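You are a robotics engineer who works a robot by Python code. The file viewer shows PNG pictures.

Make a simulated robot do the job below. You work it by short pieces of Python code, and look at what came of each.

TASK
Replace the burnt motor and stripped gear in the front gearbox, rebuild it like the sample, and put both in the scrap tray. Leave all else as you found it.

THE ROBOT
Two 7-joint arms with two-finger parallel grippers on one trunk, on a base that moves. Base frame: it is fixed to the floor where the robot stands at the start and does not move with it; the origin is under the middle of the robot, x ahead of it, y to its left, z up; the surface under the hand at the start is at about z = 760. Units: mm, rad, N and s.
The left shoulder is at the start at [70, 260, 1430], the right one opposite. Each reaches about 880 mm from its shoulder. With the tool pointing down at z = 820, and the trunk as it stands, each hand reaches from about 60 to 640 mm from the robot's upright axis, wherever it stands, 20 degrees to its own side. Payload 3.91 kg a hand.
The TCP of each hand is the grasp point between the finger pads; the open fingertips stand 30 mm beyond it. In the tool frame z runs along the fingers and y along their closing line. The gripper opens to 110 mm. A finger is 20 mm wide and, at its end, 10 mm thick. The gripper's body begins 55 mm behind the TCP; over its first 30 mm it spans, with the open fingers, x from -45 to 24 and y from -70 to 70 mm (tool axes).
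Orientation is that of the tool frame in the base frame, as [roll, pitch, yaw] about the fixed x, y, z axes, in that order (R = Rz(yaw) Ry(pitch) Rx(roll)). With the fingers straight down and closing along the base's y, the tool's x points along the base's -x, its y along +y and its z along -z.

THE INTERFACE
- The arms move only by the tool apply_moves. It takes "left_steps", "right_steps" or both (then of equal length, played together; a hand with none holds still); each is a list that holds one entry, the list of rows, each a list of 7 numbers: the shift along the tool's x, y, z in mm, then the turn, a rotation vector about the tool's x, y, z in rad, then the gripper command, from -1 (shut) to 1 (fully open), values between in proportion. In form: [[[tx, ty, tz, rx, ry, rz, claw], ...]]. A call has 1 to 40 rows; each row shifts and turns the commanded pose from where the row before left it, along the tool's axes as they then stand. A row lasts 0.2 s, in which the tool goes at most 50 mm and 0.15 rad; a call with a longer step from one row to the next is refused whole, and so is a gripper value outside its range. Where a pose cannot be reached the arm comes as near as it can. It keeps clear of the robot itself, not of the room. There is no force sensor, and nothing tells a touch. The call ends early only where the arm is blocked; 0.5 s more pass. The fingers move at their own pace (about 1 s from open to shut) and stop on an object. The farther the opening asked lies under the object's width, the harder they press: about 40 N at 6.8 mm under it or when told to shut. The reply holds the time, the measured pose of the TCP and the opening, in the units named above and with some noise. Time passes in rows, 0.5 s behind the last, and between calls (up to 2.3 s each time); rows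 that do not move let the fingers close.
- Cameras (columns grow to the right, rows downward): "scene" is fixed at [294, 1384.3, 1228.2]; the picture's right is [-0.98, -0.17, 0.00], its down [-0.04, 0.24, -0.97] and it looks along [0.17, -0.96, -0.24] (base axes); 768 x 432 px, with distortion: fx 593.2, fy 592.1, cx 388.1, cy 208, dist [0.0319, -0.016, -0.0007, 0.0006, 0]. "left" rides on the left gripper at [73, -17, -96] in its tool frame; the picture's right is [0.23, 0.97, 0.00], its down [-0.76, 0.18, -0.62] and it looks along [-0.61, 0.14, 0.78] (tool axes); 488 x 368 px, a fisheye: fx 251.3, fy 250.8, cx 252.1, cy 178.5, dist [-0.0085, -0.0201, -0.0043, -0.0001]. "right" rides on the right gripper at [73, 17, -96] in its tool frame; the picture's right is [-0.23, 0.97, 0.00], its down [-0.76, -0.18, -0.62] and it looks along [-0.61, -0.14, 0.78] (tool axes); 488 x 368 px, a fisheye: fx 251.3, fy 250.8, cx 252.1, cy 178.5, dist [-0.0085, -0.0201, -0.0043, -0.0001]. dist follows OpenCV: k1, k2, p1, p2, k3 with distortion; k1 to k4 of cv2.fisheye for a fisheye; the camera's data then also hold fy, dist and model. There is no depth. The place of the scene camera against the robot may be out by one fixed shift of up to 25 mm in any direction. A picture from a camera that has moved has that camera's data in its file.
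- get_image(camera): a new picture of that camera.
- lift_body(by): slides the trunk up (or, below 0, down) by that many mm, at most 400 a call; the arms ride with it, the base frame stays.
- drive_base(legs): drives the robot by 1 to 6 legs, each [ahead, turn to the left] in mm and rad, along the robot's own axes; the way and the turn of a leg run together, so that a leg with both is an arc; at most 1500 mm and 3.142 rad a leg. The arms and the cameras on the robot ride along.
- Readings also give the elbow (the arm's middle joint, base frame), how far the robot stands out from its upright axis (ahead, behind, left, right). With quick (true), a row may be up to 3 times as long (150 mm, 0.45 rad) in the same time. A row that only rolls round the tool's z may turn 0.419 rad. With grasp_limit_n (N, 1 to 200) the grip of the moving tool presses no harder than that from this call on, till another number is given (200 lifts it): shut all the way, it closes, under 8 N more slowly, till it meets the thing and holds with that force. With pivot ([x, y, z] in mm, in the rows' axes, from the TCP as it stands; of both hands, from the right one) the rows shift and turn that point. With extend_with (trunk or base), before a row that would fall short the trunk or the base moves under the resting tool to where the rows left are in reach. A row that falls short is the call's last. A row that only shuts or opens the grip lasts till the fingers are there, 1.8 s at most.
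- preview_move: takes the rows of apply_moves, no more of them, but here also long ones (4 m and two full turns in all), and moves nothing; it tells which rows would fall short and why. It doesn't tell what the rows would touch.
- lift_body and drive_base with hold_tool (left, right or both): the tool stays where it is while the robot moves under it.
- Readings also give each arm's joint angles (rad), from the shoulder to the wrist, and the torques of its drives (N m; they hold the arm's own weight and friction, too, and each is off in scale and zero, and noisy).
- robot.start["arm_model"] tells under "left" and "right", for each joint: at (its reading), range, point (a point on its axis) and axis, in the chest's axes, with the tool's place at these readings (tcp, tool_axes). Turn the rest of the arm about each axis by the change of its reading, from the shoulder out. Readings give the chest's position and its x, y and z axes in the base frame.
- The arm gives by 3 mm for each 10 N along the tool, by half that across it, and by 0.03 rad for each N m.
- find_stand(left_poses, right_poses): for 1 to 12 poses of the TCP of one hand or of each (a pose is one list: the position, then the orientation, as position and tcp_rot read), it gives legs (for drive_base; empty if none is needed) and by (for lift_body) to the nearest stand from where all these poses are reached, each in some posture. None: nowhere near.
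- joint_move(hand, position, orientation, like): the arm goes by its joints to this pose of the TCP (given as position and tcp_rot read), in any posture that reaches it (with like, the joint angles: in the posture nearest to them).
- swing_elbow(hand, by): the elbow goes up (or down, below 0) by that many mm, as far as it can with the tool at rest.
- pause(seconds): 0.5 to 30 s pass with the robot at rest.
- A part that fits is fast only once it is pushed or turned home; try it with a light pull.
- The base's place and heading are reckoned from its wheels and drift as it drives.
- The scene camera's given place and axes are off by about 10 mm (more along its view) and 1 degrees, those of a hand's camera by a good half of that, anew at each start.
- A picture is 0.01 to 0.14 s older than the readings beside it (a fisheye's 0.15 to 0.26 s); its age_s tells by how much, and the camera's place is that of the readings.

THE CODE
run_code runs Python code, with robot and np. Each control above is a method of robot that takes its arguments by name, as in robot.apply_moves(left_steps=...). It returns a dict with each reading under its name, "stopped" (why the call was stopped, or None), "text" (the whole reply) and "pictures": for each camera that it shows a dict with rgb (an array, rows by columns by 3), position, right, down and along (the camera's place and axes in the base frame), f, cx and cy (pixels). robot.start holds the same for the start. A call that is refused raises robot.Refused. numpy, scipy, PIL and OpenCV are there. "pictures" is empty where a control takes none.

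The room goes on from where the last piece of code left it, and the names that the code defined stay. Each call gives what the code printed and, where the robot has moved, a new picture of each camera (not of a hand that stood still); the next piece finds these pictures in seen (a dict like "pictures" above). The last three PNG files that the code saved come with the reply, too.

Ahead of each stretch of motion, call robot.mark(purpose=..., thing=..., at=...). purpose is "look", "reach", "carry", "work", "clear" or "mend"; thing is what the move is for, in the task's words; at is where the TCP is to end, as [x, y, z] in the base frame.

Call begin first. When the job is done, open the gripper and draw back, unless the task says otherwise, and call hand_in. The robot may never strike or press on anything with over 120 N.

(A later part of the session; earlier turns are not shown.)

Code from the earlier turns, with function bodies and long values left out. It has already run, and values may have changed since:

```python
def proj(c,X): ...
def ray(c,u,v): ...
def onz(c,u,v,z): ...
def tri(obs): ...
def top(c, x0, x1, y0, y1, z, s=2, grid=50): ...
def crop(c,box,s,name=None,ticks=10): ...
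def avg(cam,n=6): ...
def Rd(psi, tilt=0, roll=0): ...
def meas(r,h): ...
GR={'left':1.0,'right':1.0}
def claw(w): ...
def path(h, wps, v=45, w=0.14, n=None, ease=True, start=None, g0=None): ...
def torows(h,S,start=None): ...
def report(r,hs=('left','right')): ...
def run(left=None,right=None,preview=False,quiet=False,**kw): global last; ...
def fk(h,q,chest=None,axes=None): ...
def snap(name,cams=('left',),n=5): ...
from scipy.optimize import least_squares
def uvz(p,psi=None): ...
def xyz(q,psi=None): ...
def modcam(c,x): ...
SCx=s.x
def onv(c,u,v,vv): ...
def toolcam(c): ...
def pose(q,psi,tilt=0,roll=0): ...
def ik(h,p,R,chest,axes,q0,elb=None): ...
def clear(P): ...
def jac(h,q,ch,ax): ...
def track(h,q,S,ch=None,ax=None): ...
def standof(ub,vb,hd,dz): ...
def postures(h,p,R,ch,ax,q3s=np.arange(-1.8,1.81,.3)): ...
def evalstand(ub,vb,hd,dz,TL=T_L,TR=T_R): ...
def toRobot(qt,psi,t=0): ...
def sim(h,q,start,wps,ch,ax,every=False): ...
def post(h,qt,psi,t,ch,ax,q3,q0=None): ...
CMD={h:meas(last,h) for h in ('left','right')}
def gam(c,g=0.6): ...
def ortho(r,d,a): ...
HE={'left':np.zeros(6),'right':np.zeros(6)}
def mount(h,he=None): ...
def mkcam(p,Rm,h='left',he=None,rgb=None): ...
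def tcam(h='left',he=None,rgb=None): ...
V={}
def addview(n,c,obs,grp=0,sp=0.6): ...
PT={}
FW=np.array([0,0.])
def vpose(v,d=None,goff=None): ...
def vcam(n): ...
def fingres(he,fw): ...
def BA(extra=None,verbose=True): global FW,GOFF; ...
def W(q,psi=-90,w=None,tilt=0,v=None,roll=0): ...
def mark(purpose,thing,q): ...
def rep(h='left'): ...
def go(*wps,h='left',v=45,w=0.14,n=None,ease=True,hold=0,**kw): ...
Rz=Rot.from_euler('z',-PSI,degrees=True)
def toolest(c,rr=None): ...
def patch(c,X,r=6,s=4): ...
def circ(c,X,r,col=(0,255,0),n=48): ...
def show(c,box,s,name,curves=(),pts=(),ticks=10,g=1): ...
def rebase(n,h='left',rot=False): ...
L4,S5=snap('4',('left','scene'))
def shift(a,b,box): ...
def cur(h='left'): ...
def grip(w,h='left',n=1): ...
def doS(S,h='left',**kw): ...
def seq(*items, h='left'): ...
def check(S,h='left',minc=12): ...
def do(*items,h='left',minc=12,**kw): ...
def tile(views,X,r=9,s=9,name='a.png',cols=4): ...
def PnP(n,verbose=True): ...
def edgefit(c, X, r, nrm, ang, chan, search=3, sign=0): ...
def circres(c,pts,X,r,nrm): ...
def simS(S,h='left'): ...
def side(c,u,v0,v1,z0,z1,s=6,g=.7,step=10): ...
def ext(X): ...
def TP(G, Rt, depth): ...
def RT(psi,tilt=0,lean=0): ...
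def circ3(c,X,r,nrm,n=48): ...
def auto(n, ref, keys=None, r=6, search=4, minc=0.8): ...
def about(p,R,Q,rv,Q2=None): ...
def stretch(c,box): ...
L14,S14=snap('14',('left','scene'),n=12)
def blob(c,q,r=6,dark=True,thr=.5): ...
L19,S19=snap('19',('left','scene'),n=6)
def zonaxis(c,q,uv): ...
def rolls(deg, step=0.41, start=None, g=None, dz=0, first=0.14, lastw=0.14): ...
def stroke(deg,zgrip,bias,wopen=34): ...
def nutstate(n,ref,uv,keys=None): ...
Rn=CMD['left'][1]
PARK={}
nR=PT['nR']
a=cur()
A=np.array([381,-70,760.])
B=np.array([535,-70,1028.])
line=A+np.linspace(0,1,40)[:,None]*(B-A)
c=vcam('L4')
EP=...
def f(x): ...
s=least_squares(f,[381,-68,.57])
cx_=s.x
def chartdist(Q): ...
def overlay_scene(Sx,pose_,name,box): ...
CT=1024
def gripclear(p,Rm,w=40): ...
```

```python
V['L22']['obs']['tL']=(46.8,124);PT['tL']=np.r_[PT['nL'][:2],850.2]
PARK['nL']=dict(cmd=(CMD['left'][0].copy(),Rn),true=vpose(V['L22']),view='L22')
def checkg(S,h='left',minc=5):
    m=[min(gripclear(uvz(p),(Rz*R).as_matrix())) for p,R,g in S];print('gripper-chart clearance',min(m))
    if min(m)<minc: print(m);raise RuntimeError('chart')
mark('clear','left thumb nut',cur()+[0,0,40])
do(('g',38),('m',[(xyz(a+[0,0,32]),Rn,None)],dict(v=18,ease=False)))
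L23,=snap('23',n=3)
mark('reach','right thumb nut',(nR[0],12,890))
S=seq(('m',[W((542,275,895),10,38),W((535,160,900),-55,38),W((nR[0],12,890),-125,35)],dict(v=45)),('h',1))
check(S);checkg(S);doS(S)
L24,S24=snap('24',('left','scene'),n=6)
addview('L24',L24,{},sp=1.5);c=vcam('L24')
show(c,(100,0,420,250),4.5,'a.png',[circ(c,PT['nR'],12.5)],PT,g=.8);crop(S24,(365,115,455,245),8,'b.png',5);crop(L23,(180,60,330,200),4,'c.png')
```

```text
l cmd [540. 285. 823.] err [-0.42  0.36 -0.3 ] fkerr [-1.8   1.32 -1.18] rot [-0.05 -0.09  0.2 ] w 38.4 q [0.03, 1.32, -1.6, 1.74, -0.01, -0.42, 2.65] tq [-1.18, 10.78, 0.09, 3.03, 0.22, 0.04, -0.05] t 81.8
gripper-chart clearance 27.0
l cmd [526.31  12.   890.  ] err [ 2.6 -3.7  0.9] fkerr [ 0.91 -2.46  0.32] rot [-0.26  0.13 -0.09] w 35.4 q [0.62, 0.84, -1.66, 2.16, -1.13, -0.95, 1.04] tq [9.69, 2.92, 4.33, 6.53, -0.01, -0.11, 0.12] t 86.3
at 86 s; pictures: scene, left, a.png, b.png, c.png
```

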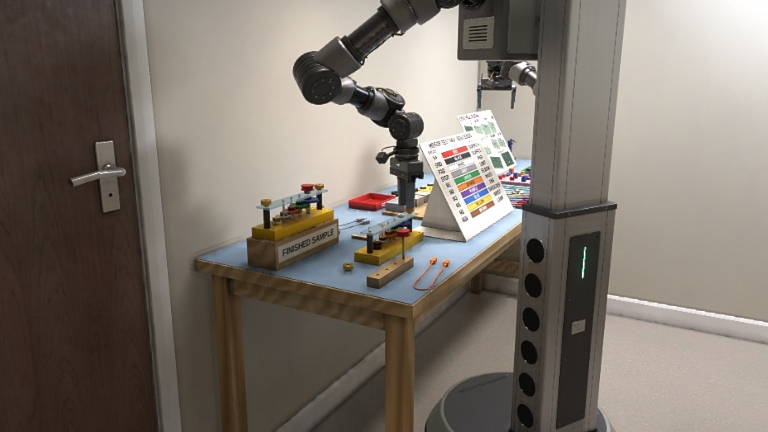

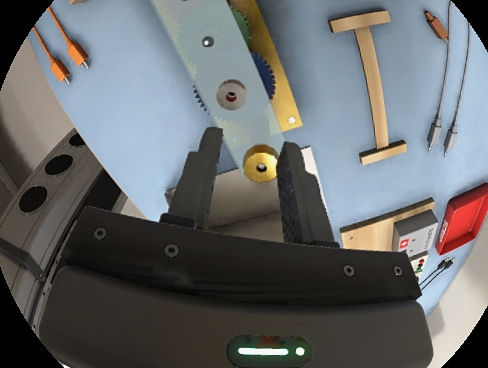

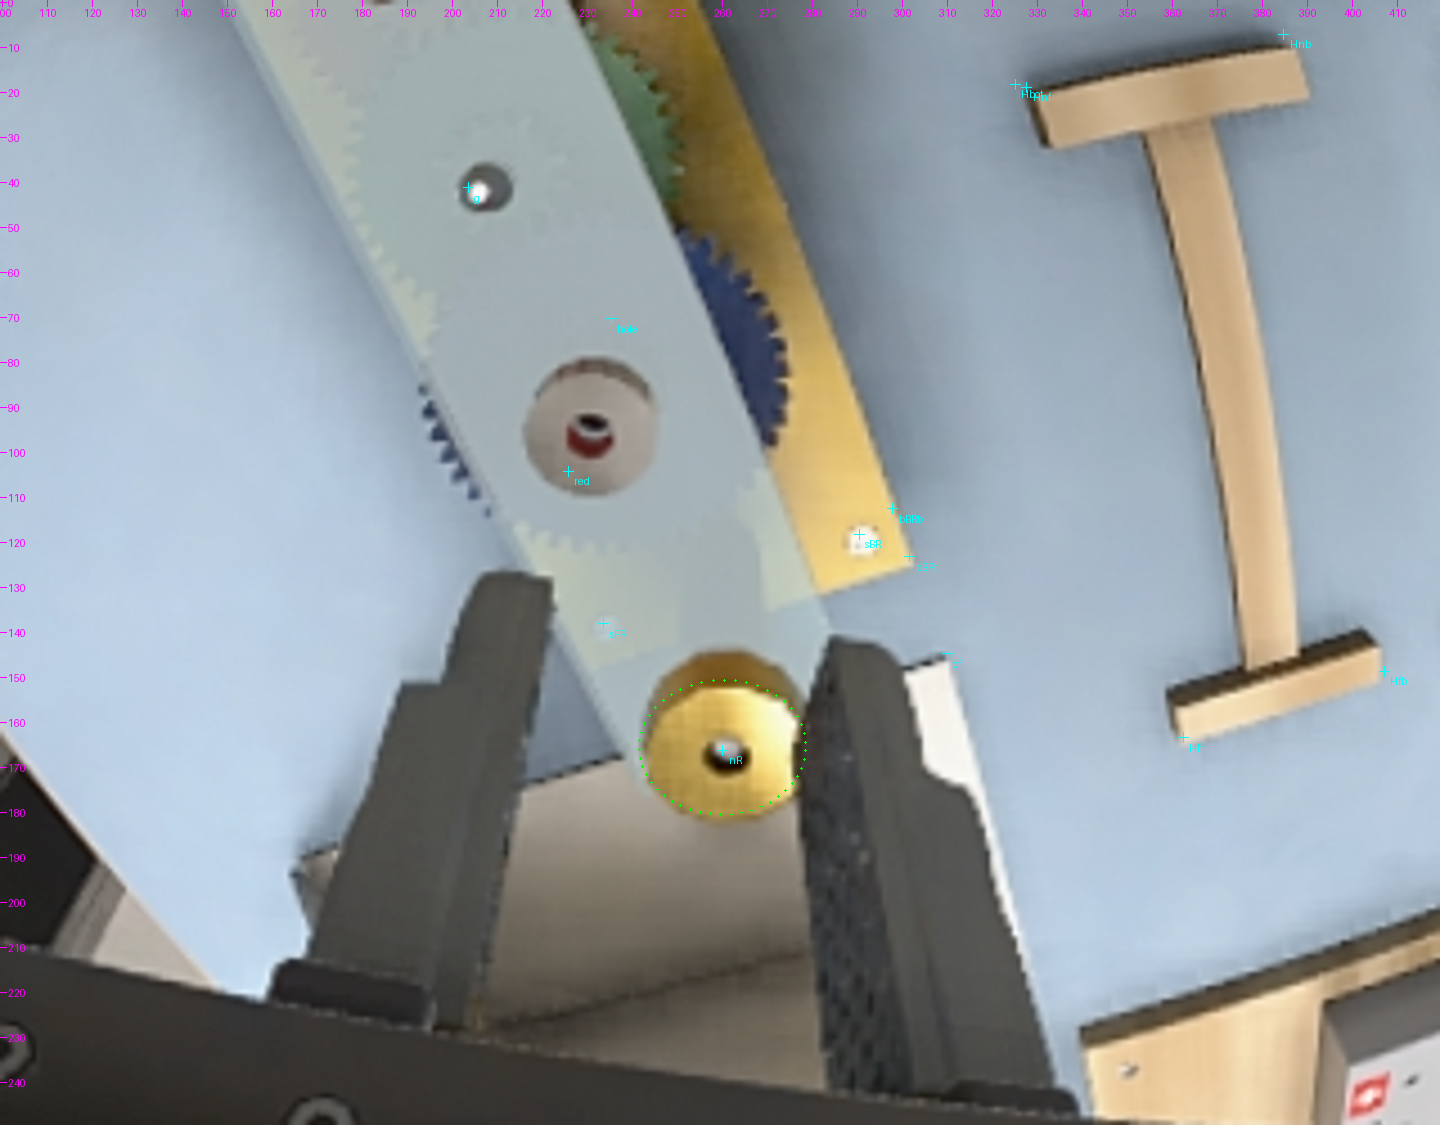

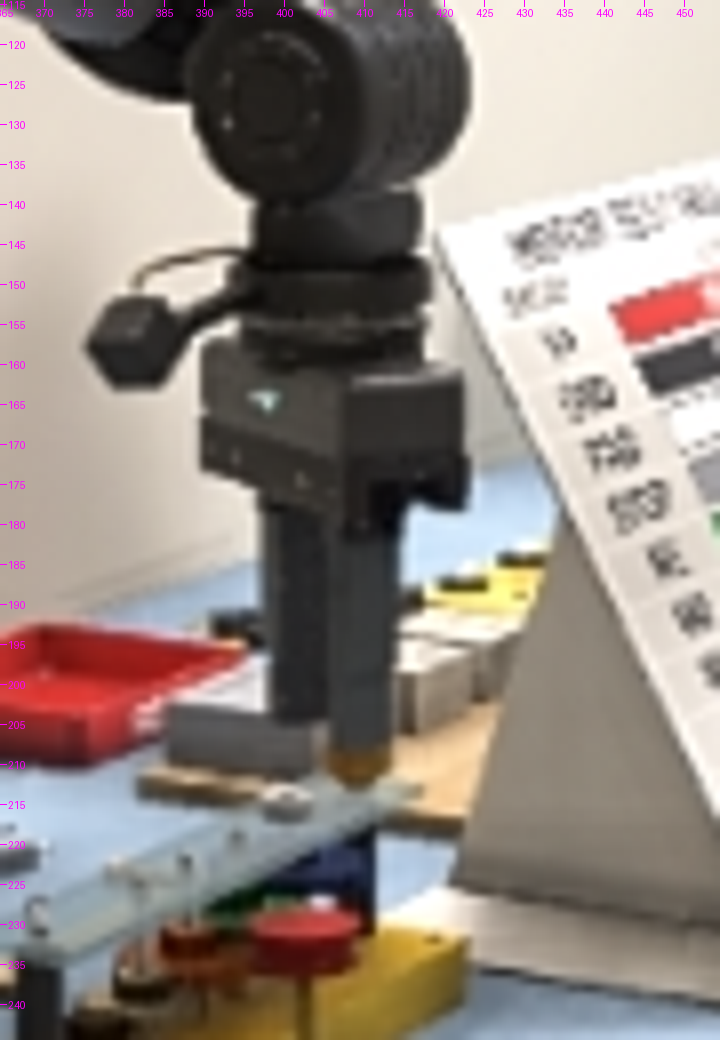

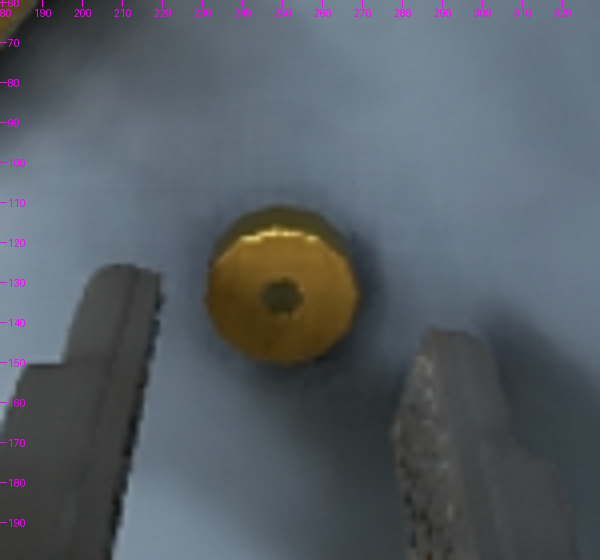

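```python
V['L24']['obs']=dict(nR=(260.9,167.3),g=(205.6,41.8),sBR=(290.6,119.3),sFR=(233.4,138.7,.6),bBRt=(302.3,125),cf=(309.5,145.5,.6),Hnf=(329.3,20.5),Hnb=(385.5,9.8),Hff=(363,164.5),Hfb=(406.3,149.5))
for k in ('Hnb','Hff','Hfb'): pass
BA(ext,False);print(HE['left'],FW);print({k:PT[k] for k in ('nR','nL','Hnf','Hnb','Hff','Hfb','g','hole','tL')});p,R=vpose(V['L24']);print(p,R[:,2]*1000)
nR=PT['nR'].copy()
mark('reach','right thumb nut',(nR[0],nR[1],872))
S=seq(('m',[W((nR[0],nR[1]+1,887),-130,36)],dict(v=9)),('m',[W((nR[0],nR[1]+.5,872.5),-150,35)],dict(v=5,ease=False)),('m',[W((nR[0],nR[1]+.5,872),-165,34)],dict(v=5,ease=False)),('h',1))
check(S);checkg(S);doS(S)
L25,S25=snap('25',('left','scene'),n=6)
addview('L25',L25,{},sp=1.5);c=vcam('L25')
show(c,(100,0,420,250),4.5,'a.png',[circ(c,PT['nR'],12.5)],PT,g=.8);crop(S25,(365,115,455,245),8,'b.png',5)
```

```text
[ 5.73  0.64 -3.97  2.64 -3.84  4.49] [-0.29  0.96]
{'nR': array([526.37, -11.56, 852.91]), 'nL': array([525.92, 206.49, 852.75]), 'Hnf': array([616.74,  55.35, 768.88]), 'Hnb': array([675.25,  56.16, 769.8 ]), 'Hff': array([ 618.32, -111.09,  766.72]), 'Hfb': array([ 674.78, -103.61,  773.53]), 'g': array([526.45,  76.77, 841.3 ]), 'hole': array([526.37,  40.4 , 783.8 ]), 'tL': array([526.  , 206.26, 850.06])}
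[527.54   9.92 890.72] [  -5.04   -1.87 -999.99]
WARN clearance 7.581891659925198 err 0.1450692321373187 [ 0.66  0.77 -1.73  2.08 -1.09 -0.94  0.35]
Traceback (most recent call last):
  File "code69", line 8, in <module>
    check(S);checkg(S);doS(S)
    ~~~~~^^^
  File "code31", line 20, in check
    if cl<minc or em>3: print('WARN clearance',cl,'err',em,np.round(o[-1][0],2));raise RuntimeError('check')
                                                                                 ^^^^^^^^^^^^^^^^^^^^^^^^^^^
RuntimeError: check
at 86 s; pictures: none, as the robot has not moved
```

```python
def clear(P):
    Q=uvz(P);out=[]
    for i,j,rad in [(1,3,62),(3,4,55),(4,5,48),(5,6,36)]:
        out.append((chartdist(Q[i]+np.linspace(0,1,12)[:,None]*(Q[j]-Q[i]))-rad).min())
    return min(out)
check(S);checkg(S);doS(S)
L25,S25=snap('25',('left','scene'),n=6)
addview('L25',L25,{},sp=1.5);c=vcam('L25')
show(c,(100,0,420,250),4.5,'a.png',[circ(c,PT['nR'],12.5)],PT,g=.8);crop(S25,(365,115,455,245),8,'b.png',5)
```

```text
gripper-chart clearance 6.0
l cmd [526.37 -11.06 872.  ] err [-0.1  -1.63 -1.7 ] fkerr [-0.24  0.24 -1.63] rot [-0.11  0.14  0.1 ] w 34.1 q [0.66, 0.77, -1.73, 2.08, -1.06, -0.93, 0.34] tq [9.92, 2.36, 5.62, 6.18, 0.22, 0.06, 0.05] t 88.8
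at 89 s; pictures: scene, left, a.png, b.png
```

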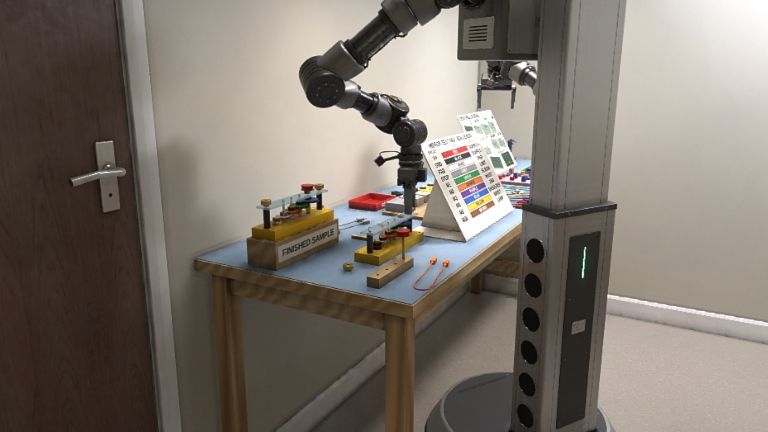

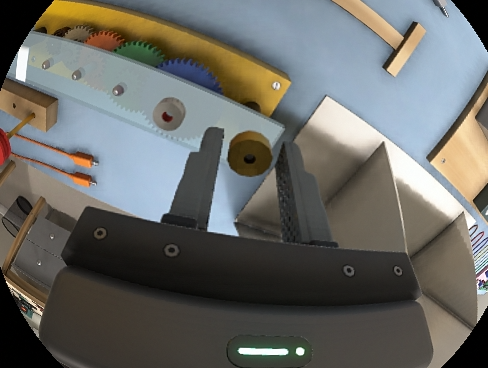

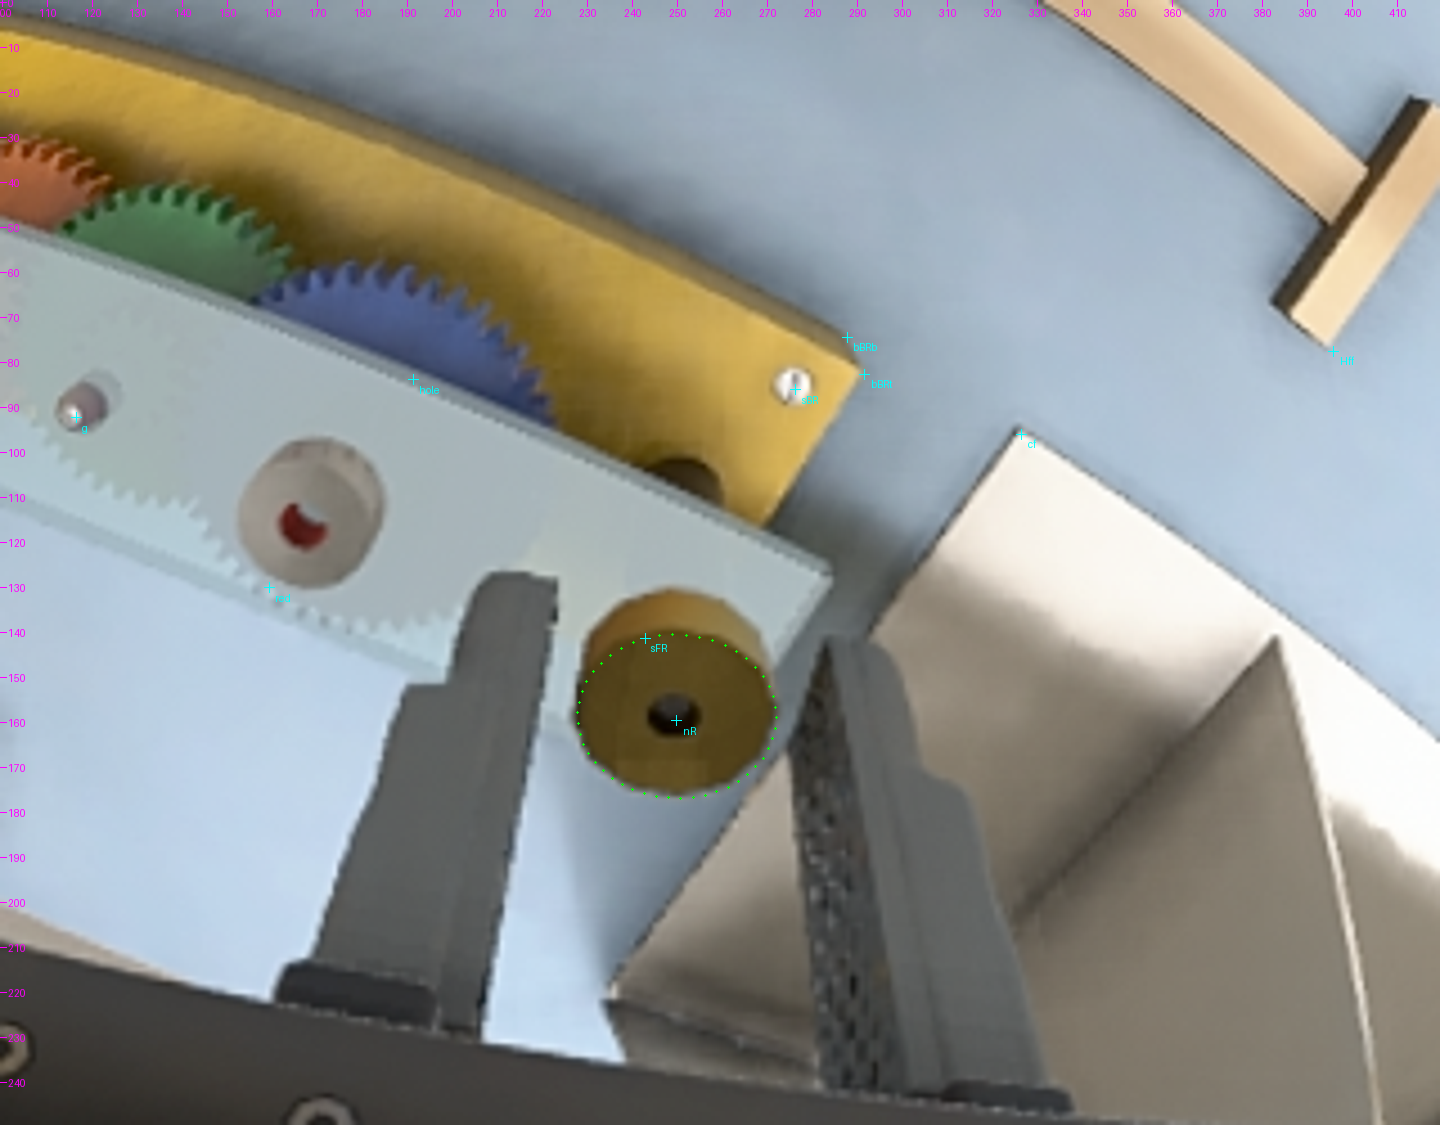

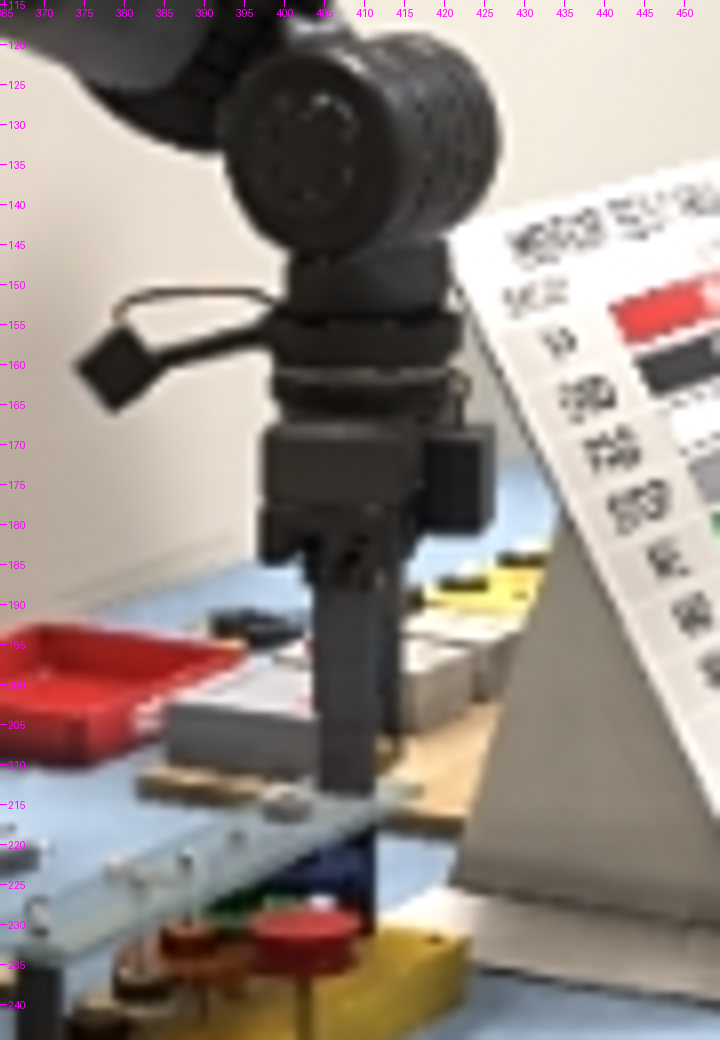

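```python
V['L25']['obs']=dict(nR=(249.2,158.5),g=(115.7,91.5),sBR=(275.9,85.2),bBRt=(291.2,81.7),cf=(326,95.5,.6),Hff=(394.5,76.8))
p,R=PnP('L25');print(R.T@(PT['nR']-p),R[:,2]*1000)
def strokes(n,deg,z0,dzs=0.0,bias=0,wopen=33,start=None,g=None):
    p,R=start or CMD['left'];g=GR['left'] if g is None else g;S=[]
    for i in range(n):
        p0=np.r_[p[:2],z0+i*dzs]
        if abs(p[2]-p0[2])>1: S+=[(p0,R,g)];p=p0
        S+=[(p,R,claw(wopen))]
        S+=rolls(-deg,.418,(p,R),claw(wopen),dz=p0[2]-p[2],first=.14 if abs(p0[2]-p[2])>1e-6 else .25,lastw=.36 if abs(p0[2]-p[2])>1e-6 else .25)
        S+=[(*S[-1][:2],-1)]
        S+=rolls(deg,.418,S[-1][:2],-1,dz=bias,first=.14 if bias else .25,lastw=.36 if bias else .25)
        p,R,g=S[-1]
    return S
mark('work','right thumb nut',(nR[0],nR[1],873))
S=seq(('m',[W((nR[0],nR[1]+.2,872.3),-168,33)],dict(v=3,ease=False)),('g',0))
S+=rolls(100,.418,S[-1][:2],-1,first=.25,lastw=.25)
S+=strokes(2,100,872.3,start=S[-1][:2],g=-1);S+=[S[-1]]
print(len(S));check(S);checkg(S);doS(S);nstR=3
L26,S26=snap('26',('left','scene'),n=6)
addview('L26',L26,{},sp=1.5);c=vcam('L26')
show(c,(100,0,420,250),4.5,'a.png',[circ(c,PT['nR'],12.5)],PT,g=.8);crop(S26,(365,115,475,245),8,'b.png',5)
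```

```text
L25 pose [526.05 -12.27 870.56] d [-0.27 -0.63  0.42 -0.64 -0.26 -0.08] res {'nR': [-0.0, -0.1], 'g': [0.2, -0.1], 'sBR': [-0.3, 0.1], 'bBRt': [-0.2, 0.2], 'cf': [-0.1, -0.2], 'Hff': [0.8, 0.0]}
[ 0.57 -0.62 17.65] [  -3.57   -2.21 -999.99]
32
gripper-chart clearance 10.0
l cmd [526.37 -11.36 872.3 ] err [ 0.78 -1.47 -0.1 ] fkerr [ 0.7   0.81 -1.47] rot [-0.24 -0.02  0.14] w 24.7 q [0.52, 0.78, -1.52, 2.07, -1.17, -0.96, 1.98] tq [10.61, 4.01, 6.58, 7.49, 0.19, -0.6, 0.07] t 98.1
at 98 s; pictures: scene, left, a.png, b.png
```

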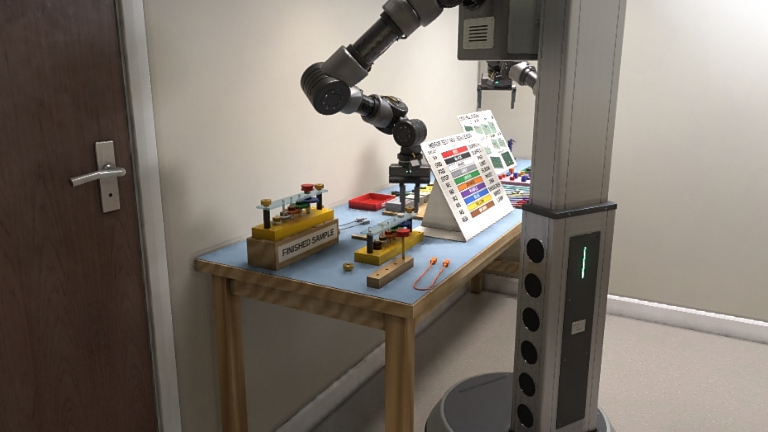

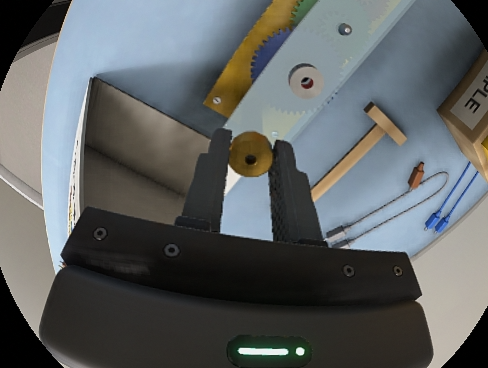

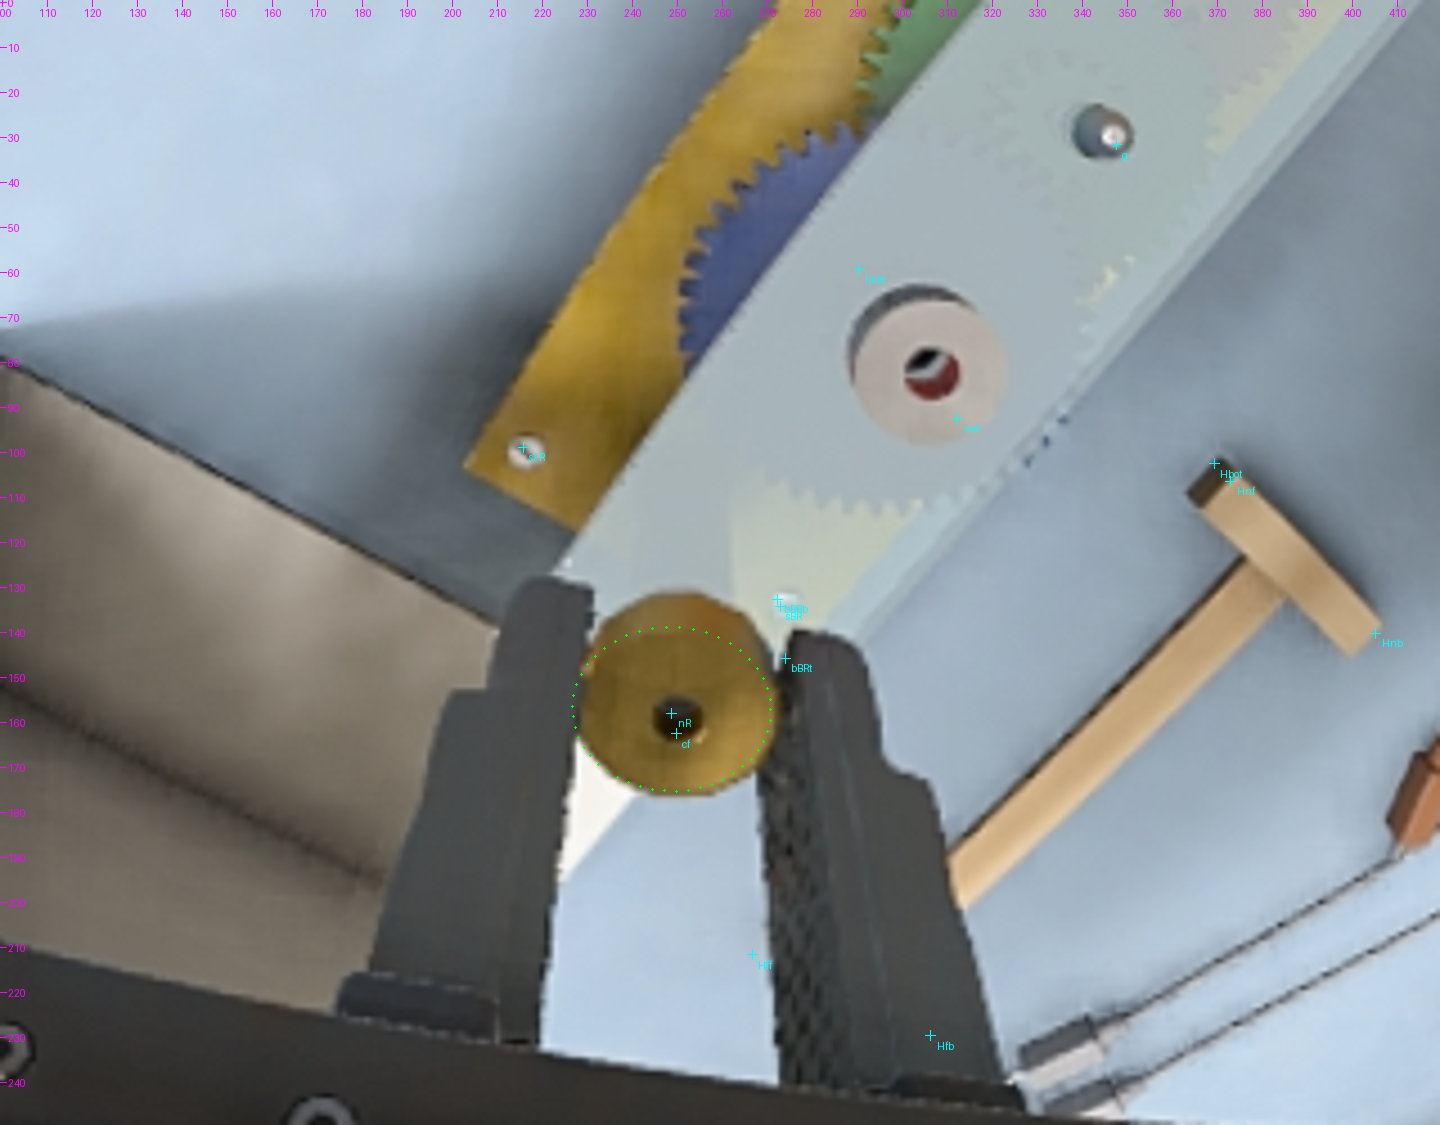

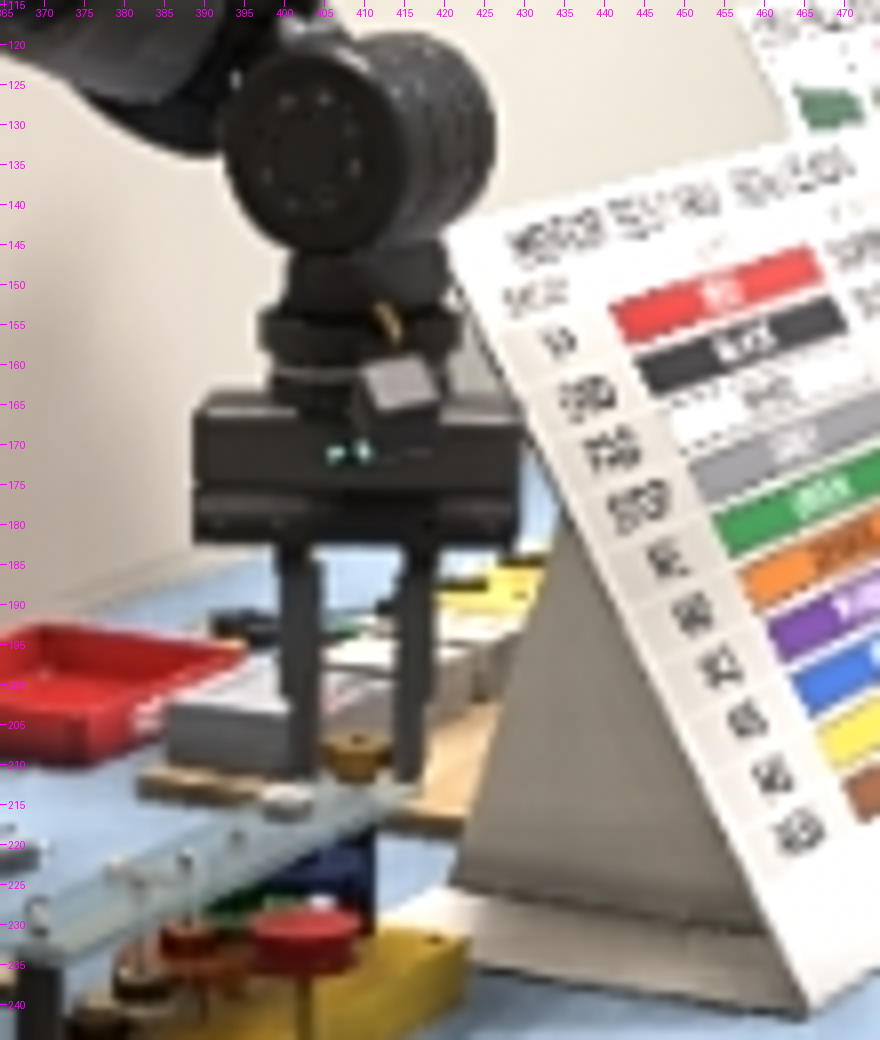

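```python
V['L26']['obs']=dict(g=(346.7,29.3),sFR=(216.2,99.8),sBR=(273.8,133.7,.7),Hnf=(374.4,105.3),Hbot=(370.5,101.2),Hnb=(406.4,138.5));V['L26']['R']=V['L26']['R'];PnP('L26')
V['L26']['R']=vpose(V['L26'])[1];PnP('L26')
hpR=np.array((250.0,159.0));print(zonaxis(vcam('L26'),hpR,nR[:2]))
def nutR_state(tag):
    c_,sh=nutstate(tag,'L26',nR[:2]);zn=zonaxis(vcam('L'+tag),hpR+sh,nR[:2])[0];lag=cur()[2]-vpose(V['L'+tag])[0][2];print('strokes',nstR,'nut z',round(zn,2),'lag',round(lag,2));return c_,zn,lag
for k in range(3):
    S=strokes(3,100,872.3+0.55*(k+1));S+=[S[-1]];check(S);checkg(S);doS(S);nstR+=3
    c_,zn,lag=nutR_state(f'26_{k}')
for k in range(5):
    S=strokes(1,100,874.3,bias=3.5);S+=[S[-1]];check(S);checkg(S);doS(S);nstR+=1
    c_,zn,lag=nutR_state(f'27_{k}')
    if zn>857.3: break
crop(gam(c_,.6),(220,115,280,185),12,'a.png',5)
```

```text
L26 pose [527.68 -12.52 870.53] d [ 0.27 -0.81 -0.42 -0.1   1.05 -7.23] res {'g': [0.9, 0.3], 'sFR': [-0.3, -1.4], 'sBR': [-0.3, -0.2], 'Hnf': [-0.5, -0.1], 'Hbot': [-0.4, 0.2], 'Hnb': [-0.1, 0.5]}
L26 pose [527.59 -12.37 870.53] d [ 0.18 -0.66 -0.43  0.08  0.75 -2.75] res {'g': [0.5, 0.4], 'sFR': [-0.2, -1.0], 'sBR': [-0.1, -0.0], 'Hnf': [-0.5, -0.2], 'Hbot': [-0.3, 0.1], 'Hnb': [0.1, 0.4]}
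(np.float64(854.3976972406198), array([0.42, 0.27]))
gripper-chart clearance 10.0
l cmd [526.37 -11.36 872.85] err [ 1.83 -1.45  0.65] fkerr [ 0.12  1.44 -0.74] rot [-0.16 -0.1   0.23] w 24.4 q [0.53, 0.78, -1.54, 2.08, -1.18, -0.96, 2.0] tq [7.66, 3.44, 4.5, 5.69, 0.12, 0.07, 0.13] t 108.7
tool [527.77 -12.1  872.17] n obs 6 nut shift px [-0.32  0.02] 0.97
strokes 6 nut z 855.84 lag 0.68
gripper-chart clearance 9.0
l cmd [526.37 -11.36 873.4 ] err [ 1.49 -0.4   0.8 ] fkerr [-0.96  1.04 -0.17] rot [0.05 0.05 0.04] w 24.4 q [0.53, 0.78, -1.53, 2.08, -1.2, -0.96, 2.02] tq [8.76, 1.63, 6.33, 6.07, 0.69, 0.13, 0.1] t 119.0
tool [527.67 -11.39 873.34] n obs 6 nut shift px [-0.54  0.56] 0.98
strokes 9 nut z 856.57 lag 0.06
gripper-chart clearance 9.0
l cmd [526.37 -11.36 873.95] err [ 1.52 -0.5  -0.15] fkerr [-0.5   1.05 -1.14] rot [-0.02  0.02 -0.14] w 24.3 q [0.52, 0.78, -1.52, 2.08, -1.2, -0.96, 2.0] tq [9.24, 2.9, 6.51, 5.95, 0.7, -0.07, 0.09] t 129.3
tool [526.88 -11.07 872.44] n obs 6 nut shift px [-0.53  1.62] 0.98
strokes 12 nut z 855.77 lag 1.51
gripper-chart clearance 7.0
l cmd [526.37 -11.36 877.8 ] err [ 1.71 -0.76 -3.2 ] fkerr [-1.46  0.91 -3.96] rot [-0.23  0.07  0.25] w 25.0 q [0.53, 0.78, -1.53, 2.09, -1.19, -0.96, 2.01] tq [9.99, 2.85, 6.05, 9.24, 0.34, 0.27, 0.08] t 133.2
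tool [527.44 -11.93 873.5 ] n obs 6 nut shift px [-0.28  0.57] 0.97
strokes 13 nut z 857.27 lag 4.3
gripper-chart clearance 7.0
l cmd [526.37 -11.36 877.8 ] err [ 1.68 -0.66 -4.1 ] fkerr [ 0.21  1.1  -4.82] rot [-0.13 -0.12  0.16] w 24.3 q [0.55, 0.78, -1.55, 2.08, -1.18, -0.96, 2.01] tq [12.18, 4.28, 7.38, 8.45, -0.34, -0.69, 0.16] t 137.1
tool [527.48 -11.7  872.65] n obs 6 nut shift px [-0.54  1.81] 0.98
strokes 14 nut z 857.41 lag 5.15
at 137 s; pictures: scene, a.png
```

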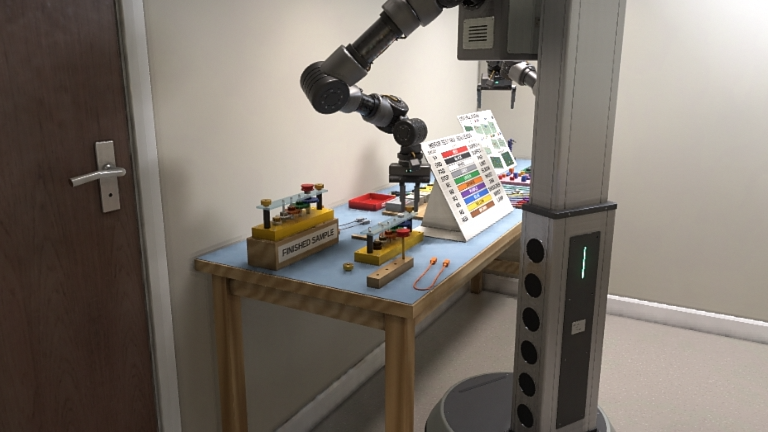

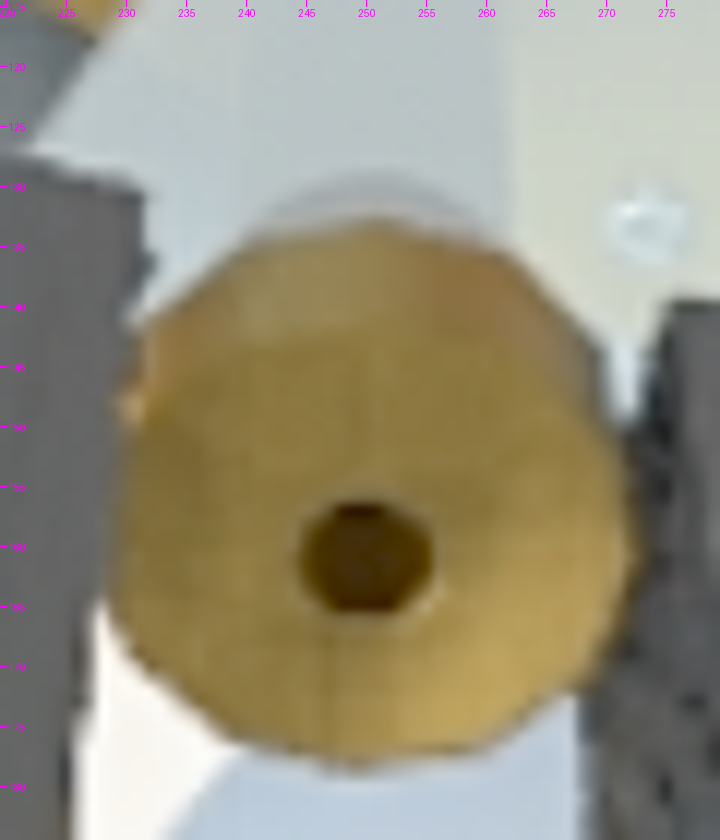

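```python
for k in range(4):
    S=strokes(1,100,874.5,bias=3.5);S+=[S[-1]];check(S);checkg(S);doS(S);nstR+=1
    c_,zn,lag=nutR_state(f'28_{k}');lastR=f'L28_{k}'
    if lag<2.5: break
crop(gam(c_,.6),(220,115,280,185),12,'a.png',5)
```

```text
gripper-chart clearance 7.0
l cmd [526.37 -11.36 878.  ] err [ 1.53 -2.18 -1.5 ] fkerr [-0.89  0.12 -1.1 ] rot [-0.27  0.11 -0.16] w 24.3 q [0.55, 0.78, -1.55, 2.1, -1.2, -0.96, 2.03] tq [9.82, 3.06, 5.94, 6.92, 0.24, -0.01, -0.05] t 141.1
tool [527.29 -12.88 876.46] n obs 5 nut shift px [-0.5   1.15] 0.96
strokes 15 nut z 861.86 lag 1.54
at 141 s; pictures: scene, left, a.png
```

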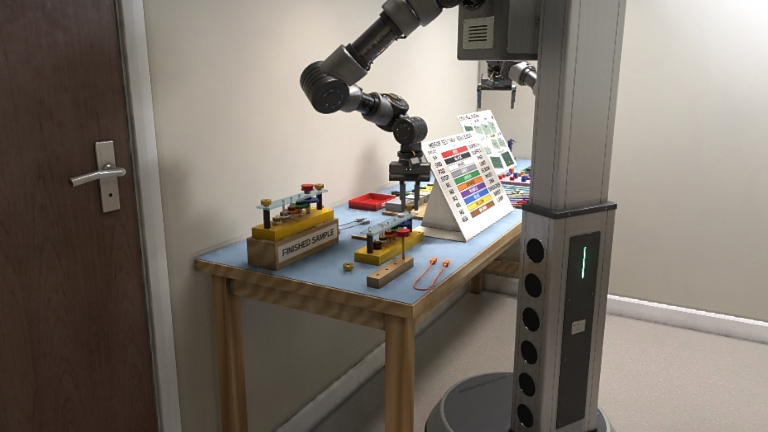

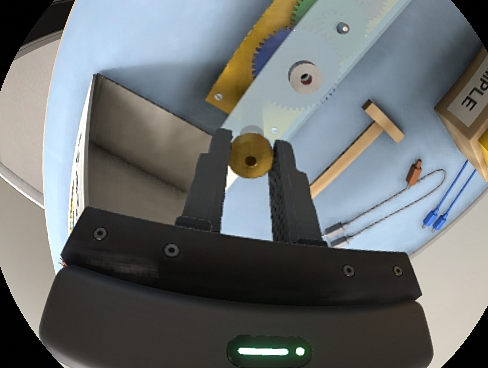

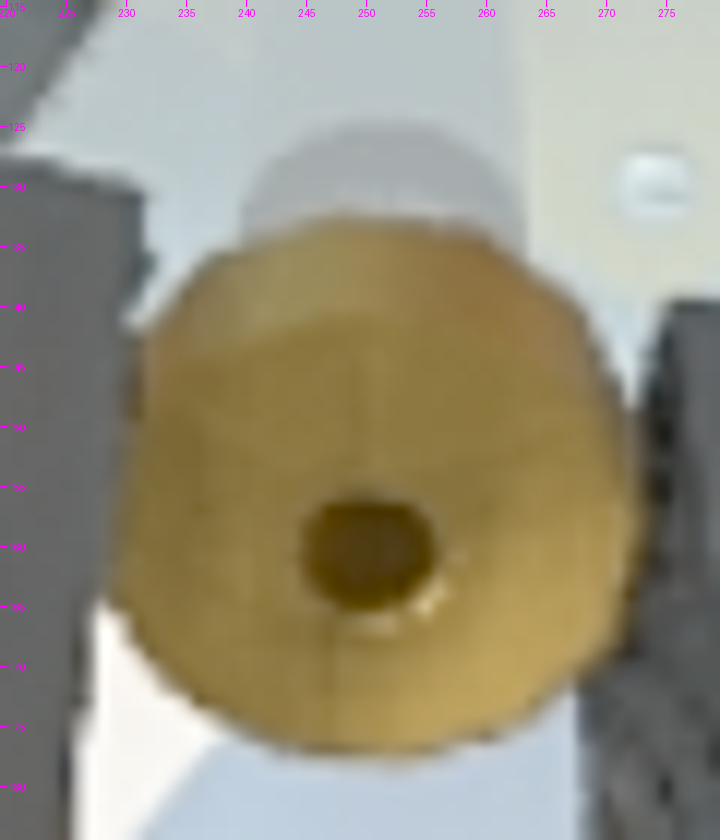

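```python
NR_ref=V[lastR];a=cur();Rn=CMD['left'][1]
mark('carry','right thumb nut',(445,85,791))
S=seq(('m',[(xyz(a+[0,0.5,12]),Rn,None)],dict(v=6,ease=False)),('h',1),('m',[W((515,25,892),-75),W((460,75,885),-88),W((445,85,845),-90),W((445,85,803),-90)],dict(v=32)),('m',[W((445,85,791),-90)],dict(v=5,ease=False)),('h',1))
check(S);checkg(S);doS(S)
L29,S29=snap('29',('left','scene'),n=5)
addview('L29',L29,{},sp=1.5)
show(vcam('L29'),(100,0,488,240),3.6,'a.png',[circ(vcam('L29'),[445,85,775],12.5)],PT,g=.8);crop(S29,(385,200,450,275),12,'b.png',5)
```

```text
gripper-chart clearance 10.0
l cmd [445.  85. 791.] err [ 1.51 -1.7   0.6 ] fkerr [ 0.11  0.84 -0.77] rot [-0.33  0.15  0.16] w 24.3 q [0.15, 0.91, -1.66, 1.9, -0.14, -0.97, 0.71] tq [1.06, 5.71, 1.3, 6.31, 0.18, 0.03, 0.02] t 144.4
at 144 s; pictures: scene, left, a.png, b.png
```

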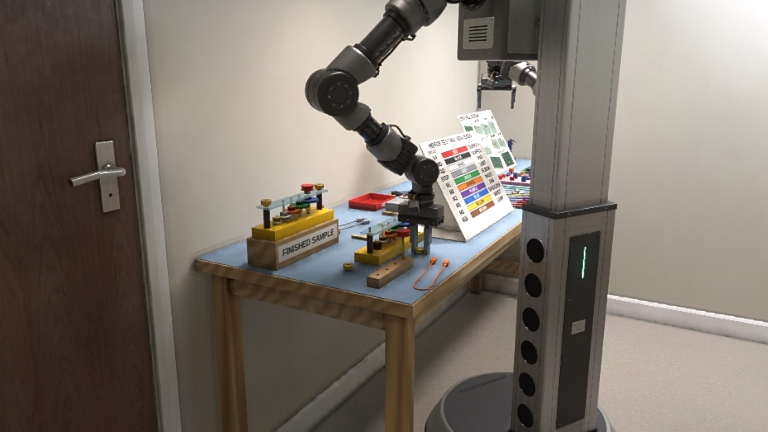

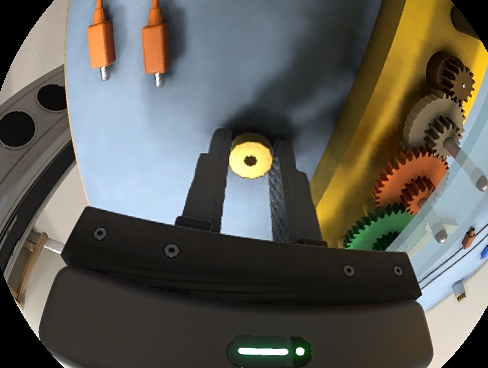

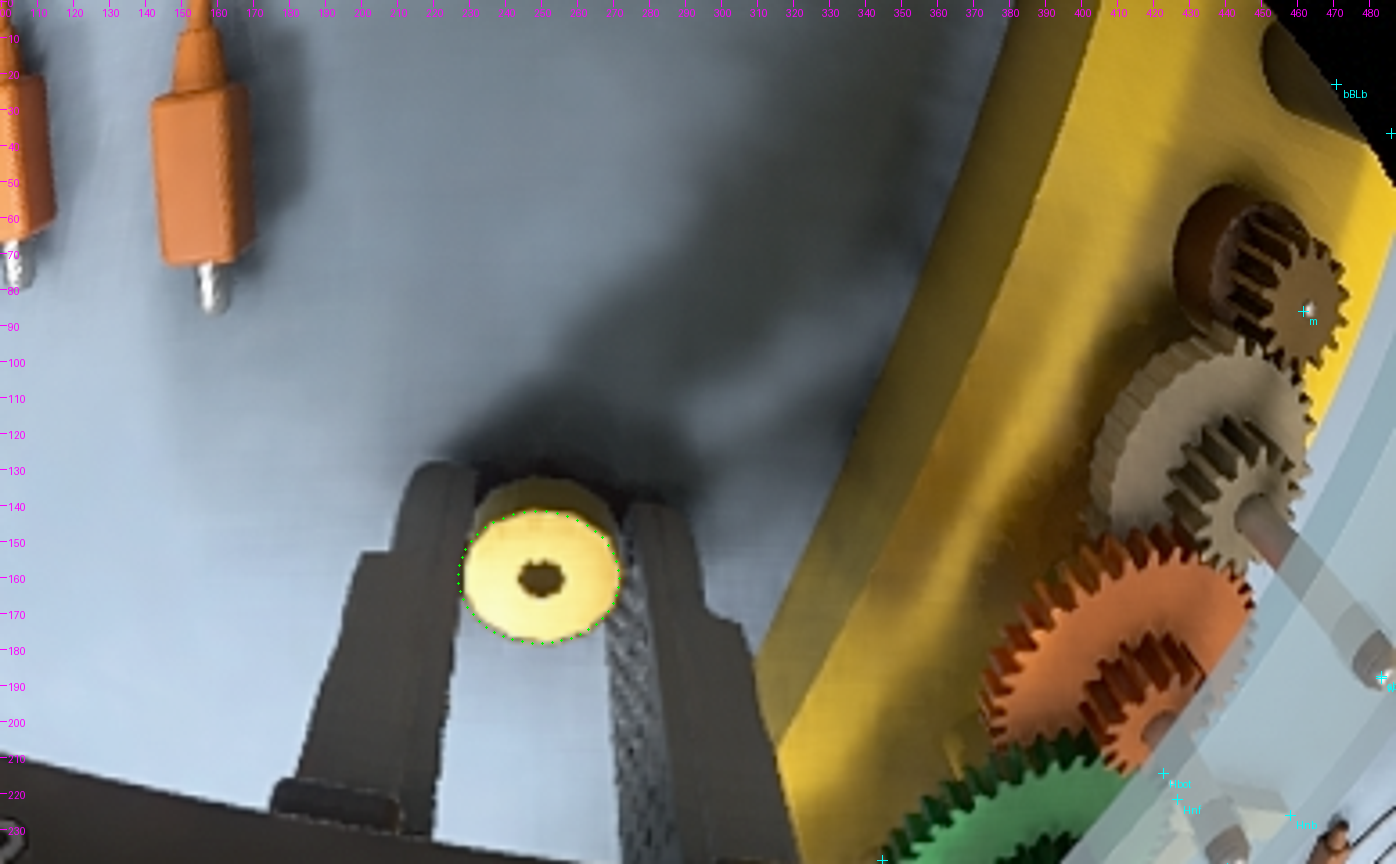

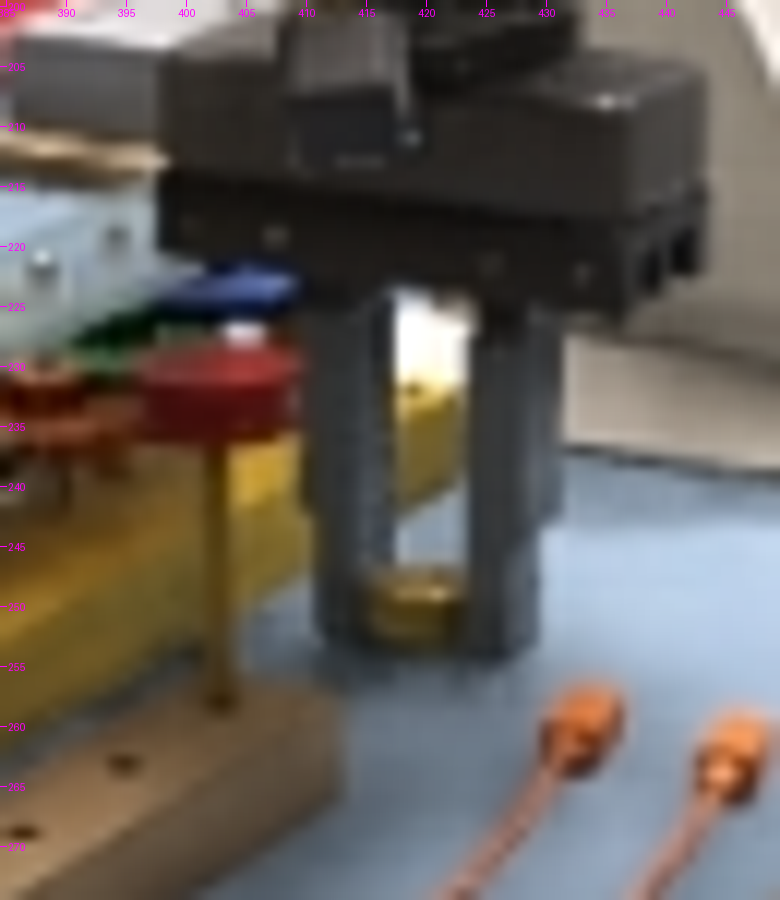

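```python
V['L29']['obs']=dict(m=(463.2,85.8),w=(483.5,188,.7));PnP('L29')
PARK['nR']=dict(cmd=(CMD['left'][0].copy(),CMD['left'][1]),true=vpose(V['L29']),view='L29')
c=vcam('L22')
for q in [(139.5,67.5),(86.5,170.5),(48,7)]: print('L22 top',onz(c,*q,838))
print('thickness',zonaxis(c,(146.5,63.5),onz(c,139.5,67.5,838)[:2]))
print('L25',onz(vcam('L25'),284.3,128,838),'L18',onz(vcam('L18'),219.5,160,838),onz(vcam('L18'),280.7,159,838),'L19',onz(vcam('L19'),287,135,838),'L3',onz(vcam('L3'),212.5,179.5,838),onz(vcam('L3'),257.7,187.2,838))
print(tri([(vcam('L22'),86.5,170.5),(vcam('L18'),219.5,160)]),tri([(vcam('L22'),139.5,67.5),(vcam('L18'),280.7,159)]))
c=vcam('L24')
for q in [(329.3,20.5),(385.5,9.8),(390.3,21.3),(332.5,32.3),(360,156.5),(403.5,143),(406.3,149.5),(363,164.5)]: print('H',onz(c,*q,769))
for q in [(355,29.5),(369,27),(376.5,147.5),(388,144.5)]: print('spine',onz(c,*q,765))
side(vcam('L9'),526.3,60,215,775,860,11,step=5).save('a.png')
```

```text
L29 pose [445.19  84.22 790.14] d [-0.41 -0.48 -0.39 -0.39  0.17  0.1 ] res {'m': [-0.4, 0.1], 'w': [1.2, -0.1]}
L22 top [505.57 219.16 838.  ]
L22 top [545.53 219.23 838.  ]
L22 top [506.17 182.32 838.  ]
thickness (np.float64(833.7463133056768), array([0.04, 0.08]))
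L25 [546.54 -24.26 838.  ] L18 [546.   219.22 838.  ] [505.88 219.52 838.  ] L19 [505.75 218.64 838.  ] L3 [507.34 -23.39 838.  ] [547.12 -24.15 838.  ]
(array([545.96, 219.25, 837.77]), [0.13, 0.13]) (array([505.72, 219.28, 838.11]), [0.22, 0.22])
H [617.11  55.19 769.  ]
H [675.1   55.14 769.  ]
H [676.99  43.18 769.  ]
H [616.52  43.92 769.  ]
H [615.7  -96.34 769.  ]
H [673.16 -96.71 769.  ]
H [ 676.98 -107.49  769.  ]
H [ 617.99 -109.09  769.  ]
spine [639.55  40.86 765.  ]
spine [654.33  40.48 765.  ]
spine [638.54 -94.24 765.  ]
spine [653.77 -95.1  765.  ]
at 144 s; pictures: a.png
```

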